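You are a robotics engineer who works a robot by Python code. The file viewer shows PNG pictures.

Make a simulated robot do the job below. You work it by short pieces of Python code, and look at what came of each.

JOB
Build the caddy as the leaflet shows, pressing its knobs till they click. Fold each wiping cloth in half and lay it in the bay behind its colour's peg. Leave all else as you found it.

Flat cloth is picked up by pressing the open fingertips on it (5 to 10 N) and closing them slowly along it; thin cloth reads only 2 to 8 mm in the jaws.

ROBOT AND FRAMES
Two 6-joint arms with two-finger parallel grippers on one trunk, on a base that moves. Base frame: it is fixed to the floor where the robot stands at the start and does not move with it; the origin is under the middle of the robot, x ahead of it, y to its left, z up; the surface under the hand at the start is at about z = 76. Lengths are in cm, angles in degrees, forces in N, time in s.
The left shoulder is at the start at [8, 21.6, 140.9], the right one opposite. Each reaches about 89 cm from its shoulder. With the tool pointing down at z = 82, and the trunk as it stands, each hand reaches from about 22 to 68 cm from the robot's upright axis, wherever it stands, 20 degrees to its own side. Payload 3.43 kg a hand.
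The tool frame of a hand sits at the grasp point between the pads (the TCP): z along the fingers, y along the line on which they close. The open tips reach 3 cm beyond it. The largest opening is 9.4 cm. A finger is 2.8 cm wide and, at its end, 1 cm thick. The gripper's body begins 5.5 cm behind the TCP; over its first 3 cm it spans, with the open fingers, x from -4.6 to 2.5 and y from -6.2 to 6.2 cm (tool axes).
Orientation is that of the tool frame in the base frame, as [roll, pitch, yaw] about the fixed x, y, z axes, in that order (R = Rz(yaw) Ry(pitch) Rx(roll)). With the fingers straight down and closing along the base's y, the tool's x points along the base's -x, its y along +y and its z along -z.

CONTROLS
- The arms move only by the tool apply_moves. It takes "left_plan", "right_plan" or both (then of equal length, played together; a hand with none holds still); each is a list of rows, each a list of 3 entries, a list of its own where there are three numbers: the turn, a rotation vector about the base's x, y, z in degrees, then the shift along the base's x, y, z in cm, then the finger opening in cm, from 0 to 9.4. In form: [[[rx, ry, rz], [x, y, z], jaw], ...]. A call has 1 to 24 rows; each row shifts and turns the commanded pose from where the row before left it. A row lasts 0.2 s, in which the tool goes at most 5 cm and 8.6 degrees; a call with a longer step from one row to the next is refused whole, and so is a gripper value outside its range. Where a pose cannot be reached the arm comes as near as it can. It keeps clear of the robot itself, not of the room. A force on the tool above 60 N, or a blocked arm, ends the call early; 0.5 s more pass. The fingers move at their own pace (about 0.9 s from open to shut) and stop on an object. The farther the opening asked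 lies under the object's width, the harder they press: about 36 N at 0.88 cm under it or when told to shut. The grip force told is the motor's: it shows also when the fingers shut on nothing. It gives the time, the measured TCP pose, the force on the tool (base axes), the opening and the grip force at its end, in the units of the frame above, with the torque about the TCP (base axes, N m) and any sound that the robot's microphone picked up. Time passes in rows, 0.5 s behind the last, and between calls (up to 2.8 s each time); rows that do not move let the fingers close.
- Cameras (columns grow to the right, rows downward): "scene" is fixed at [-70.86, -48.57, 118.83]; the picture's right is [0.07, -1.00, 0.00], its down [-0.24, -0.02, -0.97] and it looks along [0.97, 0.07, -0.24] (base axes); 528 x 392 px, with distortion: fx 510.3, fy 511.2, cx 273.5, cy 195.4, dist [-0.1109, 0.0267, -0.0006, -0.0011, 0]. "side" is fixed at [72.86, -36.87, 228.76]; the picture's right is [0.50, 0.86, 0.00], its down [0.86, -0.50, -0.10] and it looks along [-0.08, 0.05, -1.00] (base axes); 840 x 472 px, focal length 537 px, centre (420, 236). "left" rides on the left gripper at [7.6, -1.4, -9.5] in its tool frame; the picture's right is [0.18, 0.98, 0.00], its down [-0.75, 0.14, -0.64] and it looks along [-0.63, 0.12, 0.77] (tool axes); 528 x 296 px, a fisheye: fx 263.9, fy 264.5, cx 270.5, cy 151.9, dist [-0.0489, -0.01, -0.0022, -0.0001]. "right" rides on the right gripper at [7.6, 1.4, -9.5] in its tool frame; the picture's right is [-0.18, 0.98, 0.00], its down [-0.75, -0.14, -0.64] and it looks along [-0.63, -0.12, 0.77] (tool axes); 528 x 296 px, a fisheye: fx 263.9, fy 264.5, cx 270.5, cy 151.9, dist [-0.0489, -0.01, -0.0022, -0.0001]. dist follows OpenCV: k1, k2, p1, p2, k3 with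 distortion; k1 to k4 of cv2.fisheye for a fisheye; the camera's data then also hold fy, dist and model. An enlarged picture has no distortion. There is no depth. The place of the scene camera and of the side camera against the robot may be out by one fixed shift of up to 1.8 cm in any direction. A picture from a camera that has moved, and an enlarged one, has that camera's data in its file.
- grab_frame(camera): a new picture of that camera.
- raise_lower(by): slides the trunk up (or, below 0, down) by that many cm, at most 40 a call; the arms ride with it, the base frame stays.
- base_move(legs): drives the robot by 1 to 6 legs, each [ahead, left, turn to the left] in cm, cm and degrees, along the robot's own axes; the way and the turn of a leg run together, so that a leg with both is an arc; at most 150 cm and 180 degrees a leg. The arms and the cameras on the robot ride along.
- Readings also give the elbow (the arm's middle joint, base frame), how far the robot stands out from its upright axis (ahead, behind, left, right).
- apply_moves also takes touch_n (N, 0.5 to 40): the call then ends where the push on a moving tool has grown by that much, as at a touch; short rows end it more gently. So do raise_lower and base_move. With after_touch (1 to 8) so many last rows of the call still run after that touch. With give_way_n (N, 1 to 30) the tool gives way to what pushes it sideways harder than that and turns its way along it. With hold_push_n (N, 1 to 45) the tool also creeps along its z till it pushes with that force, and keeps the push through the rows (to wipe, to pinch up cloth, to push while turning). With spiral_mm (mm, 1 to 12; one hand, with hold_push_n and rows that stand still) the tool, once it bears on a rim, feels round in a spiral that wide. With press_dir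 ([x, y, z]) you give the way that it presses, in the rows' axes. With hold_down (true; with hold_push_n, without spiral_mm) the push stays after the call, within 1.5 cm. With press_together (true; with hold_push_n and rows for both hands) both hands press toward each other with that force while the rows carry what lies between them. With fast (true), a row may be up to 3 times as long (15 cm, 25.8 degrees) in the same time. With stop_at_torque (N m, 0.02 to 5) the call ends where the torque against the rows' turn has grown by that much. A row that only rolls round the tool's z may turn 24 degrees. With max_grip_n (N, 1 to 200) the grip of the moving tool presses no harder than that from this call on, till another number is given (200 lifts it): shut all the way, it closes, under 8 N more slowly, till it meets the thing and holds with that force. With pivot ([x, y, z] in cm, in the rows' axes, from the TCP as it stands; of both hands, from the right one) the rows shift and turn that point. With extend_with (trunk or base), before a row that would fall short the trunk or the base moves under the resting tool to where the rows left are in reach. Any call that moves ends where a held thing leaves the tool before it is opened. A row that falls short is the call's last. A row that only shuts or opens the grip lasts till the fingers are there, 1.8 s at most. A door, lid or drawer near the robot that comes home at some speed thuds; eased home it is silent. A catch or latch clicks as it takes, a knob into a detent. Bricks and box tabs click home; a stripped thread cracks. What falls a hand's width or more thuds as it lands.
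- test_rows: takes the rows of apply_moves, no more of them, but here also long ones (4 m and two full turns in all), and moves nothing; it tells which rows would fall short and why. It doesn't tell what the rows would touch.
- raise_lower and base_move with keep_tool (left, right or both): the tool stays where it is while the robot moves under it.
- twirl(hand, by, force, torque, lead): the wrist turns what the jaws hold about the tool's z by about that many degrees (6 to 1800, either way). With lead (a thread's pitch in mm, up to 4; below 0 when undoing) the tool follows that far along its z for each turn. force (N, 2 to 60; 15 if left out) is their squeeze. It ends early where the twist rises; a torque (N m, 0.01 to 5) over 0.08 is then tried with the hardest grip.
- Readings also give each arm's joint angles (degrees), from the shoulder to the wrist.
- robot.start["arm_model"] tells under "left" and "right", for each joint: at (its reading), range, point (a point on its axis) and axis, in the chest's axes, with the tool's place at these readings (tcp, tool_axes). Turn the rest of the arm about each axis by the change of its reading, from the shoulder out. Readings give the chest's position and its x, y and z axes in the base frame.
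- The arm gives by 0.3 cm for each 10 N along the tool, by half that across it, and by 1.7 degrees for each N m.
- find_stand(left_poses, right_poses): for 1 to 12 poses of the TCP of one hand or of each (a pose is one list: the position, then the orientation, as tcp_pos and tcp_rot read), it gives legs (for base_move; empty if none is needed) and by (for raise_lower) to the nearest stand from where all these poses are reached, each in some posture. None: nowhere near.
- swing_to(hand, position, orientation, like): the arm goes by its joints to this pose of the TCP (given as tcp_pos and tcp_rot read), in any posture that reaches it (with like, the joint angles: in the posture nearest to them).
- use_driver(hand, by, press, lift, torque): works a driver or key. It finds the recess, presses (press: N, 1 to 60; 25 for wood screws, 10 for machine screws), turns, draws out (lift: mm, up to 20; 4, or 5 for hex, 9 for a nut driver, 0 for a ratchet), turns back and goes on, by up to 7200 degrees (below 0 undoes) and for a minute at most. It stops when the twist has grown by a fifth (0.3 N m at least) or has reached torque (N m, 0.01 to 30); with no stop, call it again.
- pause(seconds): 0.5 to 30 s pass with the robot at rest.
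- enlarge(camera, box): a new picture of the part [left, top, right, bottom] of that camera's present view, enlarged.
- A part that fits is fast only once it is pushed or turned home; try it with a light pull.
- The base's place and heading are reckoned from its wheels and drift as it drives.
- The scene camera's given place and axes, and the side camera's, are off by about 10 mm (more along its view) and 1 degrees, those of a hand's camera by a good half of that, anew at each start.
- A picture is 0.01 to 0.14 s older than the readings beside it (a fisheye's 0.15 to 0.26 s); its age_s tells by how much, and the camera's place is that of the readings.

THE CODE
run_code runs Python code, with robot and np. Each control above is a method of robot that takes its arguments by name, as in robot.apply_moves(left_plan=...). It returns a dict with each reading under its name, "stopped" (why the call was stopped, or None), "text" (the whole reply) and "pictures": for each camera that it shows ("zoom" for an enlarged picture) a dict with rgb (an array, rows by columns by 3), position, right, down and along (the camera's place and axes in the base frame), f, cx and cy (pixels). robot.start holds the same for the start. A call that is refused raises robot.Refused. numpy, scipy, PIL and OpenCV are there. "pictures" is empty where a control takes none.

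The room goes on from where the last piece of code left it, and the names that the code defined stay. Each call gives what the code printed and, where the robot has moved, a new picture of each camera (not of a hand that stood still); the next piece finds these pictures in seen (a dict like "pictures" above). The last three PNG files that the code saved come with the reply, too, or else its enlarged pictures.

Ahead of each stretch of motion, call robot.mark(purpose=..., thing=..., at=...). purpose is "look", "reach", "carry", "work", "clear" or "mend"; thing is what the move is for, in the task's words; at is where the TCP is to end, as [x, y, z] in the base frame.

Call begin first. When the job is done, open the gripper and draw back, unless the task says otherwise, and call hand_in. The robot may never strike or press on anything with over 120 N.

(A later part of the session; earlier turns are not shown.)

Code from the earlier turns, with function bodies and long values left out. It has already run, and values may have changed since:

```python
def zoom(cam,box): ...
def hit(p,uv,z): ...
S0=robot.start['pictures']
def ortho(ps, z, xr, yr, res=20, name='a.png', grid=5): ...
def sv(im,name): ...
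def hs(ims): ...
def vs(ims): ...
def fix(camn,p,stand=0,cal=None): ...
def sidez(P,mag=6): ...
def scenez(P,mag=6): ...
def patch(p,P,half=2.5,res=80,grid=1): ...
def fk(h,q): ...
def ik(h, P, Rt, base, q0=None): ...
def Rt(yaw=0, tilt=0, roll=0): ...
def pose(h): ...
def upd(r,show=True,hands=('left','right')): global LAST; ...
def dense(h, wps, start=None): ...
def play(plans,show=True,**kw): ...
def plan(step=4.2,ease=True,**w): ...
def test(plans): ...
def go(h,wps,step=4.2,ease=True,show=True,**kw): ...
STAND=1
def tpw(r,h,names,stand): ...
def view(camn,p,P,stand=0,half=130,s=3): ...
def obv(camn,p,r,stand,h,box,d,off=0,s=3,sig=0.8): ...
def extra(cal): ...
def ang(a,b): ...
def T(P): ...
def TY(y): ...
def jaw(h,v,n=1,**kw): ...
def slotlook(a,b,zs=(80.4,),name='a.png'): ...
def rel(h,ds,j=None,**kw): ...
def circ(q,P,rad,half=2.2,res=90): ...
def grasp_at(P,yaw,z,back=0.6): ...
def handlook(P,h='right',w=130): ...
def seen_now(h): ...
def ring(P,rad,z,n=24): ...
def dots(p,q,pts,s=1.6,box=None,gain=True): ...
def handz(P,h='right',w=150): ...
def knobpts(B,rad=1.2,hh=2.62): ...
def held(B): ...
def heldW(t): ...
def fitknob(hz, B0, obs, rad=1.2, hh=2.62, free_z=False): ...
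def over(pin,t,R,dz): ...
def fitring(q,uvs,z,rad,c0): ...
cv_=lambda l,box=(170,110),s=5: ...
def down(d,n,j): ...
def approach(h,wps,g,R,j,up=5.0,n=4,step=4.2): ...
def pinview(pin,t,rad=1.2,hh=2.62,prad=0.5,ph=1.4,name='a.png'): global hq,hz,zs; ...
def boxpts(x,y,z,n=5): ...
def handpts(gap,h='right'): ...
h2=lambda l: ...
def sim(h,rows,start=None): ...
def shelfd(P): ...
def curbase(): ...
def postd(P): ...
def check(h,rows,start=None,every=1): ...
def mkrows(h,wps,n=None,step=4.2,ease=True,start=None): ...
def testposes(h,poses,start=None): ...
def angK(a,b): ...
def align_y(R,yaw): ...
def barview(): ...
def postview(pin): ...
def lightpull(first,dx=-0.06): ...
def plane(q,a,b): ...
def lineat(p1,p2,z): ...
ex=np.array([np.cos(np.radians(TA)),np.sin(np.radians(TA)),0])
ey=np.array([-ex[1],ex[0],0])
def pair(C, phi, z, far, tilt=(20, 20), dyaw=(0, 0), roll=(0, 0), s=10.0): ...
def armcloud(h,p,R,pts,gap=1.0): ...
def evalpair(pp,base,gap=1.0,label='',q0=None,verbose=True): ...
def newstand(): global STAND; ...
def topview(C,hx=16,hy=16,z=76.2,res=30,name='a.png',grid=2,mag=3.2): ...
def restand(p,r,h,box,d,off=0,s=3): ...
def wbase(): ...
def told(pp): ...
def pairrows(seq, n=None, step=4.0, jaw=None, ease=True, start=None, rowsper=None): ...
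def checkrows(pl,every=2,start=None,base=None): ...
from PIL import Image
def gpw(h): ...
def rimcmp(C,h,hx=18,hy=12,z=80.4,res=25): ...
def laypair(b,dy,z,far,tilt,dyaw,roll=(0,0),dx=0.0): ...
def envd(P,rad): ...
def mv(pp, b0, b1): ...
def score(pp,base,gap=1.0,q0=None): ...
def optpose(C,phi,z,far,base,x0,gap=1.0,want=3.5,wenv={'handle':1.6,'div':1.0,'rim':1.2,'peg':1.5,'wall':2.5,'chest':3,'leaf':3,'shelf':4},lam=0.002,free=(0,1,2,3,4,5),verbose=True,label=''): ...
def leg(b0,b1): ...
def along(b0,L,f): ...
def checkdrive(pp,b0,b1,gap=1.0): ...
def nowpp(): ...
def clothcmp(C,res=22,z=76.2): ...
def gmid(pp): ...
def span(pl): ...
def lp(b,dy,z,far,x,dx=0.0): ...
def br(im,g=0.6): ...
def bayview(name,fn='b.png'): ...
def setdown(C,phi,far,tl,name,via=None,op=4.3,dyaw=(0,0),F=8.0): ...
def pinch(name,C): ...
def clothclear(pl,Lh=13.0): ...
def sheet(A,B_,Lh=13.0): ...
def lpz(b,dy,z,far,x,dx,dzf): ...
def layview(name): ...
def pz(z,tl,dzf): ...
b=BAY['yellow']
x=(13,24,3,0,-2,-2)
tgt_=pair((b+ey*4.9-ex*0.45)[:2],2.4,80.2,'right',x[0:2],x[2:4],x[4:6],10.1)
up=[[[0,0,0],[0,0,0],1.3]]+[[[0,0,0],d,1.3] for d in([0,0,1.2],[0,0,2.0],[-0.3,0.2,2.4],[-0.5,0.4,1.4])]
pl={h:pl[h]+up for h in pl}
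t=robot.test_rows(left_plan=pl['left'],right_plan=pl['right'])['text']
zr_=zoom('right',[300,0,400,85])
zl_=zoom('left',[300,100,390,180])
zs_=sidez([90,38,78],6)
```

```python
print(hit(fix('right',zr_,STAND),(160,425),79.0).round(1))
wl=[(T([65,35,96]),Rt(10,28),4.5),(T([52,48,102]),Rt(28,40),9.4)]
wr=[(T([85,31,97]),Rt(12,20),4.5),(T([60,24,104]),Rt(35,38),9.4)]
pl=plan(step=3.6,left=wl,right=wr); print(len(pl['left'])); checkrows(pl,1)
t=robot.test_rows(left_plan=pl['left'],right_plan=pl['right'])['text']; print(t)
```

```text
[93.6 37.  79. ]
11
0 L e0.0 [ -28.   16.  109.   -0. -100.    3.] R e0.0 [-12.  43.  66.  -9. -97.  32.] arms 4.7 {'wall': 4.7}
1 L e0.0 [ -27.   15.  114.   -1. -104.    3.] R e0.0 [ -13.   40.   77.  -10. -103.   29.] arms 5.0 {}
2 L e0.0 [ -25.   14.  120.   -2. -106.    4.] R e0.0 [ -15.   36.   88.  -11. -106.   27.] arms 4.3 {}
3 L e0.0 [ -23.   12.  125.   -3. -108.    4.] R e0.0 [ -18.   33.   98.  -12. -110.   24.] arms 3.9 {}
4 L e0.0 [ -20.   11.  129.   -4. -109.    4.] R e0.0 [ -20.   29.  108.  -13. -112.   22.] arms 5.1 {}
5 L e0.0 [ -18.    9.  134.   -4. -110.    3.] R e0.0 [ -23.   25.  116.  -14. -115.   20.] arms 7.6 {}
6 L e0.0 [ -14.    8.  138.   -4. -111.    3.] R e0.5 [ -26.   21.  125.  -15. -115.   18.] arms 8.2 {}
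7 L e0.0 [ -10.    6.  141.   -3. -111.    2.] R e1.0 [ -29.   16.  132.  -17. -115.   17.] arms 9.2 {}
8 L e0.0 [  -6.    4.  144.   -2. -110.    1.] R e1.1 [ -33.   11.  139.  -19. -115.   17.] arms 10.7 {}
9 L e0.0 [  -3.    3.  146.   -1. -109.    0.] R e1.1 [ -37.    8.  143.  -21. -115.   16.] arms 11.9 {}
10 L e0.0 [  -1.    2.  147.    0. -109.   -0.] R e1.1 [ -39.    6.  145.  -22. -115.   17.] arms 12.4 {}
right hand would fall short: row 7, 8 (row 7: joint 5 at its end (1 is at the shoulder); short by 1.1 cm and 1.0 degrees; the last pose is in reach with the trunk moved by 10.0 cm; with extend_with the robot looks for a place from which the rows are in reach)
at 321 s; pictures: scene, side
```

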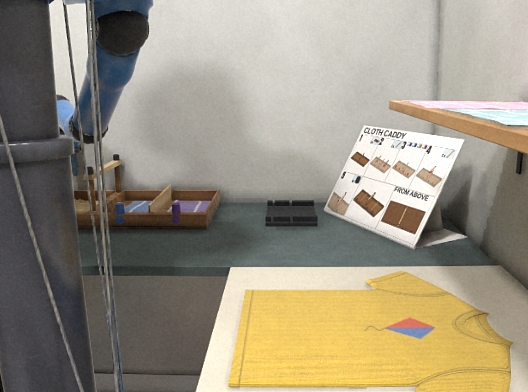

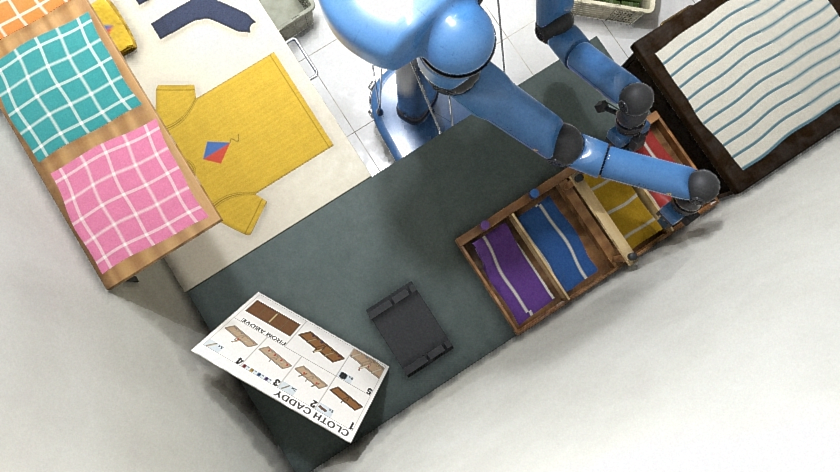

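```python
wl=[(T([65,35,96]),Rt(10,28),4.5),(T([53,49,101]),Rt(28,38),9.4)]
wr=[(T([85,31,96.5]),Rt(14,24),4.5),(T([59,26,101.5]),Rt(42,42),9.4)]
pl=plan(step=3.6,left=wl,right=wr); print(len(pl['left'])); checkrows(pl,1)
t=robot.test_rows(left_plan=pl['left'],right_plan=pl['right'])['text']; print(t)
if t.startswith('every'):
    robot.mark(purpose='clear',thing='caddy',at=[float(v) for v in wr[-1][0]])
    r=play(pl)
    q=[dict(sidez([82,y,78],2.6)) for y in(-2,16,34)]
    for a in q: a['rgb']=br(a['rgb'],0.8)
    sv(ortho([fix('side',a) for a in (q[0],q[2],q[1])],77.2,(62,100),(-22,54),res=22,name=None,grid=0),'a.png')
    sv(np.array(Image.fromarray(br(scenez([78,12,84],2.6)['rgb'],0.85)).resize((1056,786),Image.LANCZOS)),'b.png')
```

```text
11
0 L e0.0 [ -28.   16.  109.   -0. -101.    3.] R e0.0 [-12.  43.  67. -10. -97.  31.] arms 4.5 {'wall': 4.8}
1 L e0.0 [ -27.   15.  114.   -1. -104.    3.] R e0.0 [ -14.   38.   80.  -11. -101.   28.] arms 4.6 {}
2 L e0.0 [ -25.   14.  119.   -2. -106.    4.] R e0.0 [ -16.   34.   91.  -12. -103.   25.] arms 3.6 {}
3 L e0.0 [ -23.   13.  124.   -3. -108.    4.] R e0.0 [ -18.   29.  101.  -12. -105.   22.] arms 3.3 {}
4 L e0.0 [ -20.   11.  129.   -3. -109.    4.] R e0.0 [ -21.   25.  110.  -12. -106.   20.] arms 5.6 {}
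5 L e0.0 [ -17.   10.  132.   -3. -110.    3.] R e0.0 [ -23.   20.  118.  -13. -107.   18.] arms 6.5 {}
6 L e0.0 [ -14.    8.  136.   -3. -111.    3.] R e0.0 [ -27.   16.  126.  -13. -108.   16.] arms 7.0 {}
7 L e0.0 [ -10.    7.  139.   -2. -111.    2.] R e0.0 [ -30.   12.  132.  -15. -108.   15.] arms 7.9 {}
8 L e0.0 [  -5.    5.  141.   -1. -110.    1.] R e0.0 [ -35.    7.  138.  -16. -108.   15.] arms 9.2 {}
9 L e0.0 [  -2.    4.  143.    0. -109.   -0.] R e0.0 [ -38.    4.  142.  -18. -107.   15.] arms 10.2 {}
10 L e0.0 [   0.    4.  143.    1. -109.   -1.] R e0.0 [ -40.    2.  144.  -19. -106.   16.] arms 10.8 {}
every row is in reach
left pos [52.51, 49.2, 101.04] rot [-179.5, 37.7, -151.8] F [-4.6, -0.2, 0.7] T [0.1, -0.52, 0.06] gap 9.4 grip 0.1
right pos [58.56, 26.15, 101.59] rot [179.4, 42.3, -138.4] F [-1.6, 1.1, 2.1] T [-0.35, -0.14, -0.17] gap 9.21 grip 0.1
  t 323.8 chest [21.73, 7.6, 128.55] stopped: None | left joints allow a turn about the tool's z of: [170.0, -170.0] / right joints allow a turn about the tool's z of: [150.0, -180.0]
at 324 s; pictures: scene, right, left, side, a.png, b.png
```

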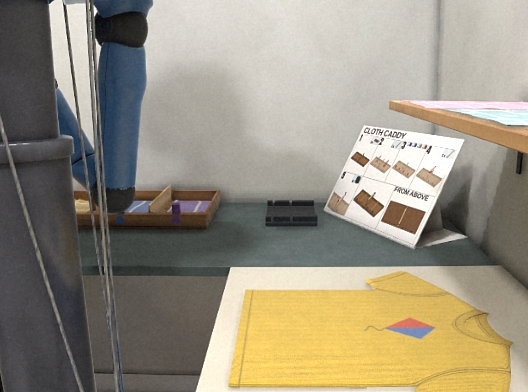

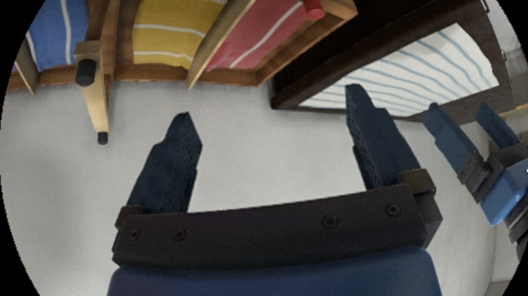

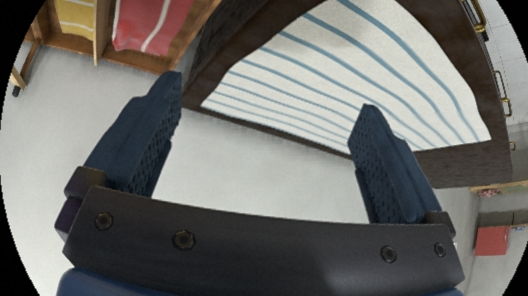

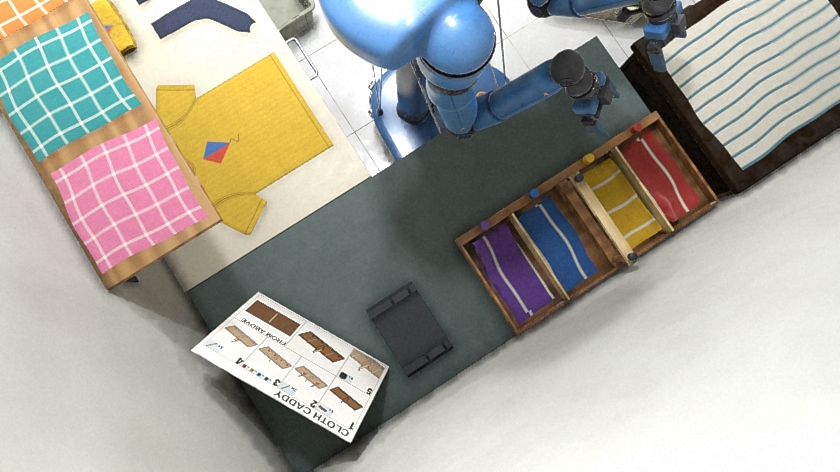

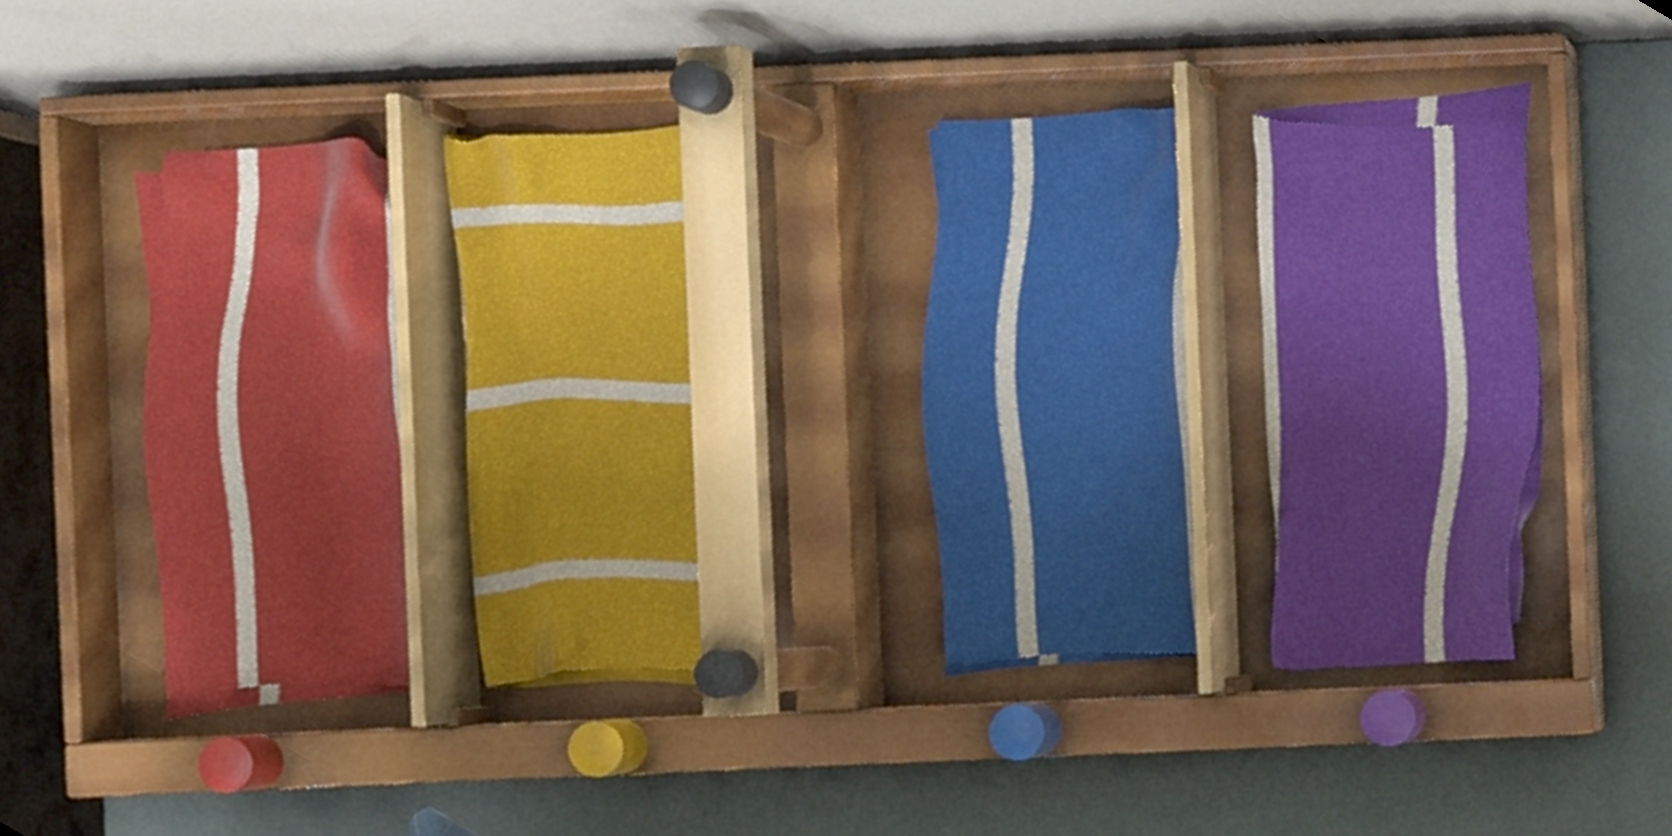

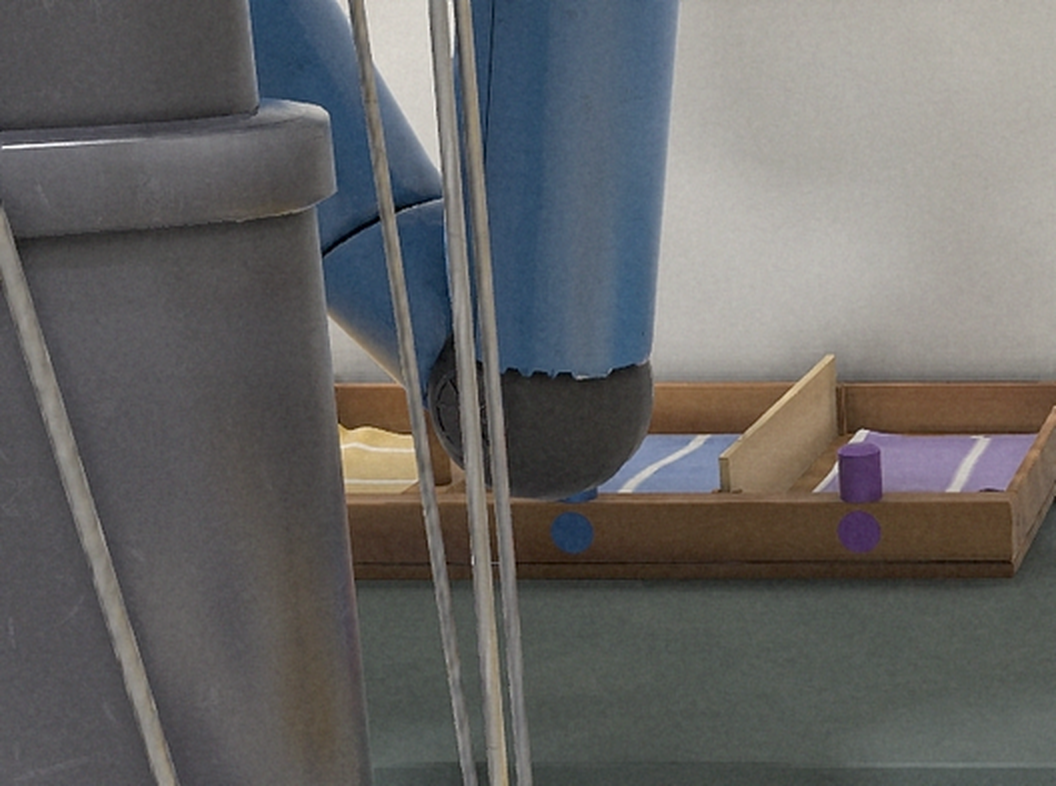

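```python
a=robot.grab_frame(camera='side')['pictures']['side']['rgb']; a0=S0['side']['rgb']
sv(vs([a0,a]),'a.png')
sv(np.array(Image.fromarray(zoom('scene',[318,118,468,254])['rgb']).resize((1056,958),Image.LANCZOS)),'b.png')
sv(hs([br(zoom('right',[50,0,150,160])['rgb'],0.7),br(zoom('right',[110,0,360,120])['rgb'],0.7)]),'c.png')
```

```text
at 324 s; pictures: a.png, b.png, c.png
```

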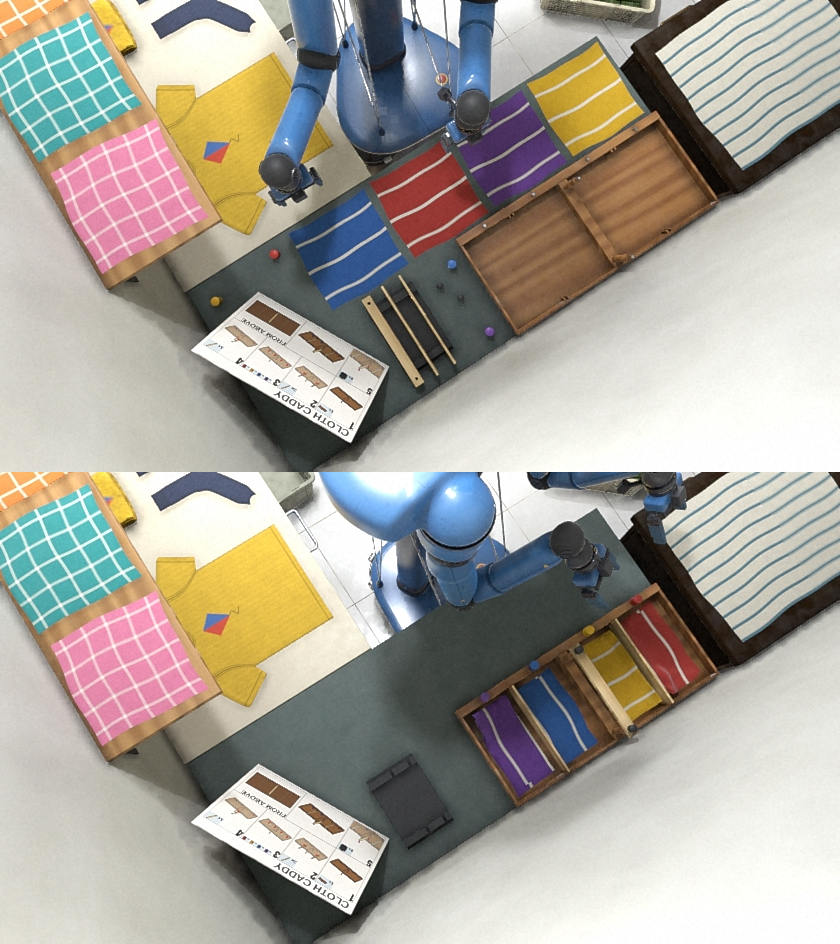

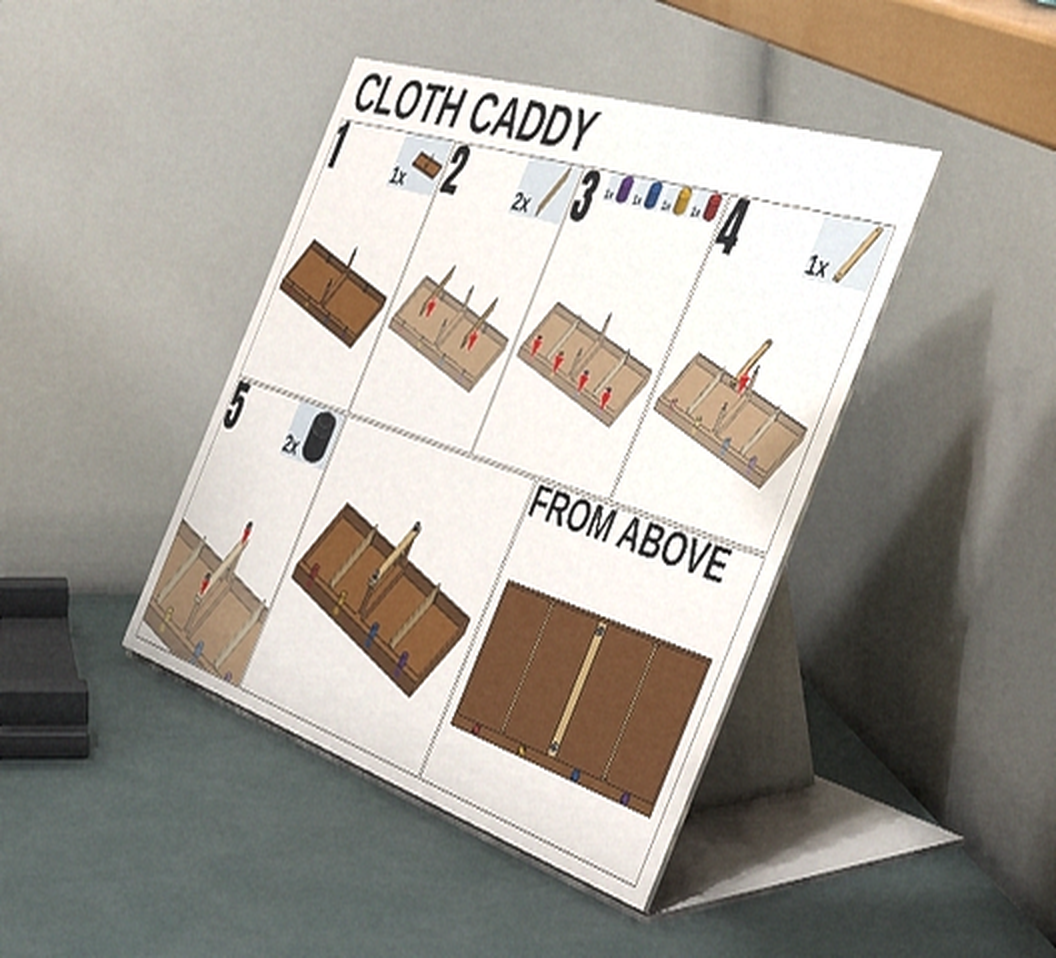

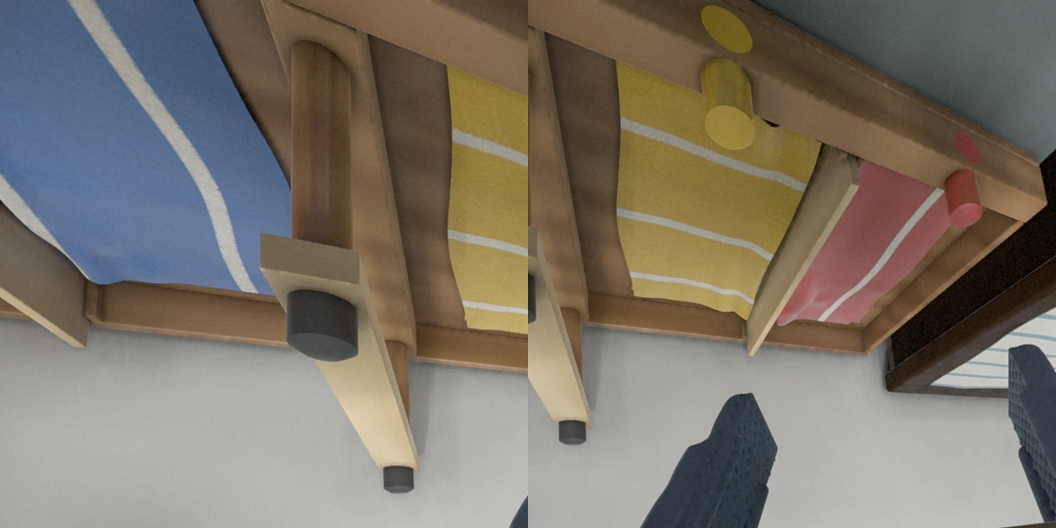

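Request:
hand_in()

```text
Handed in.
```

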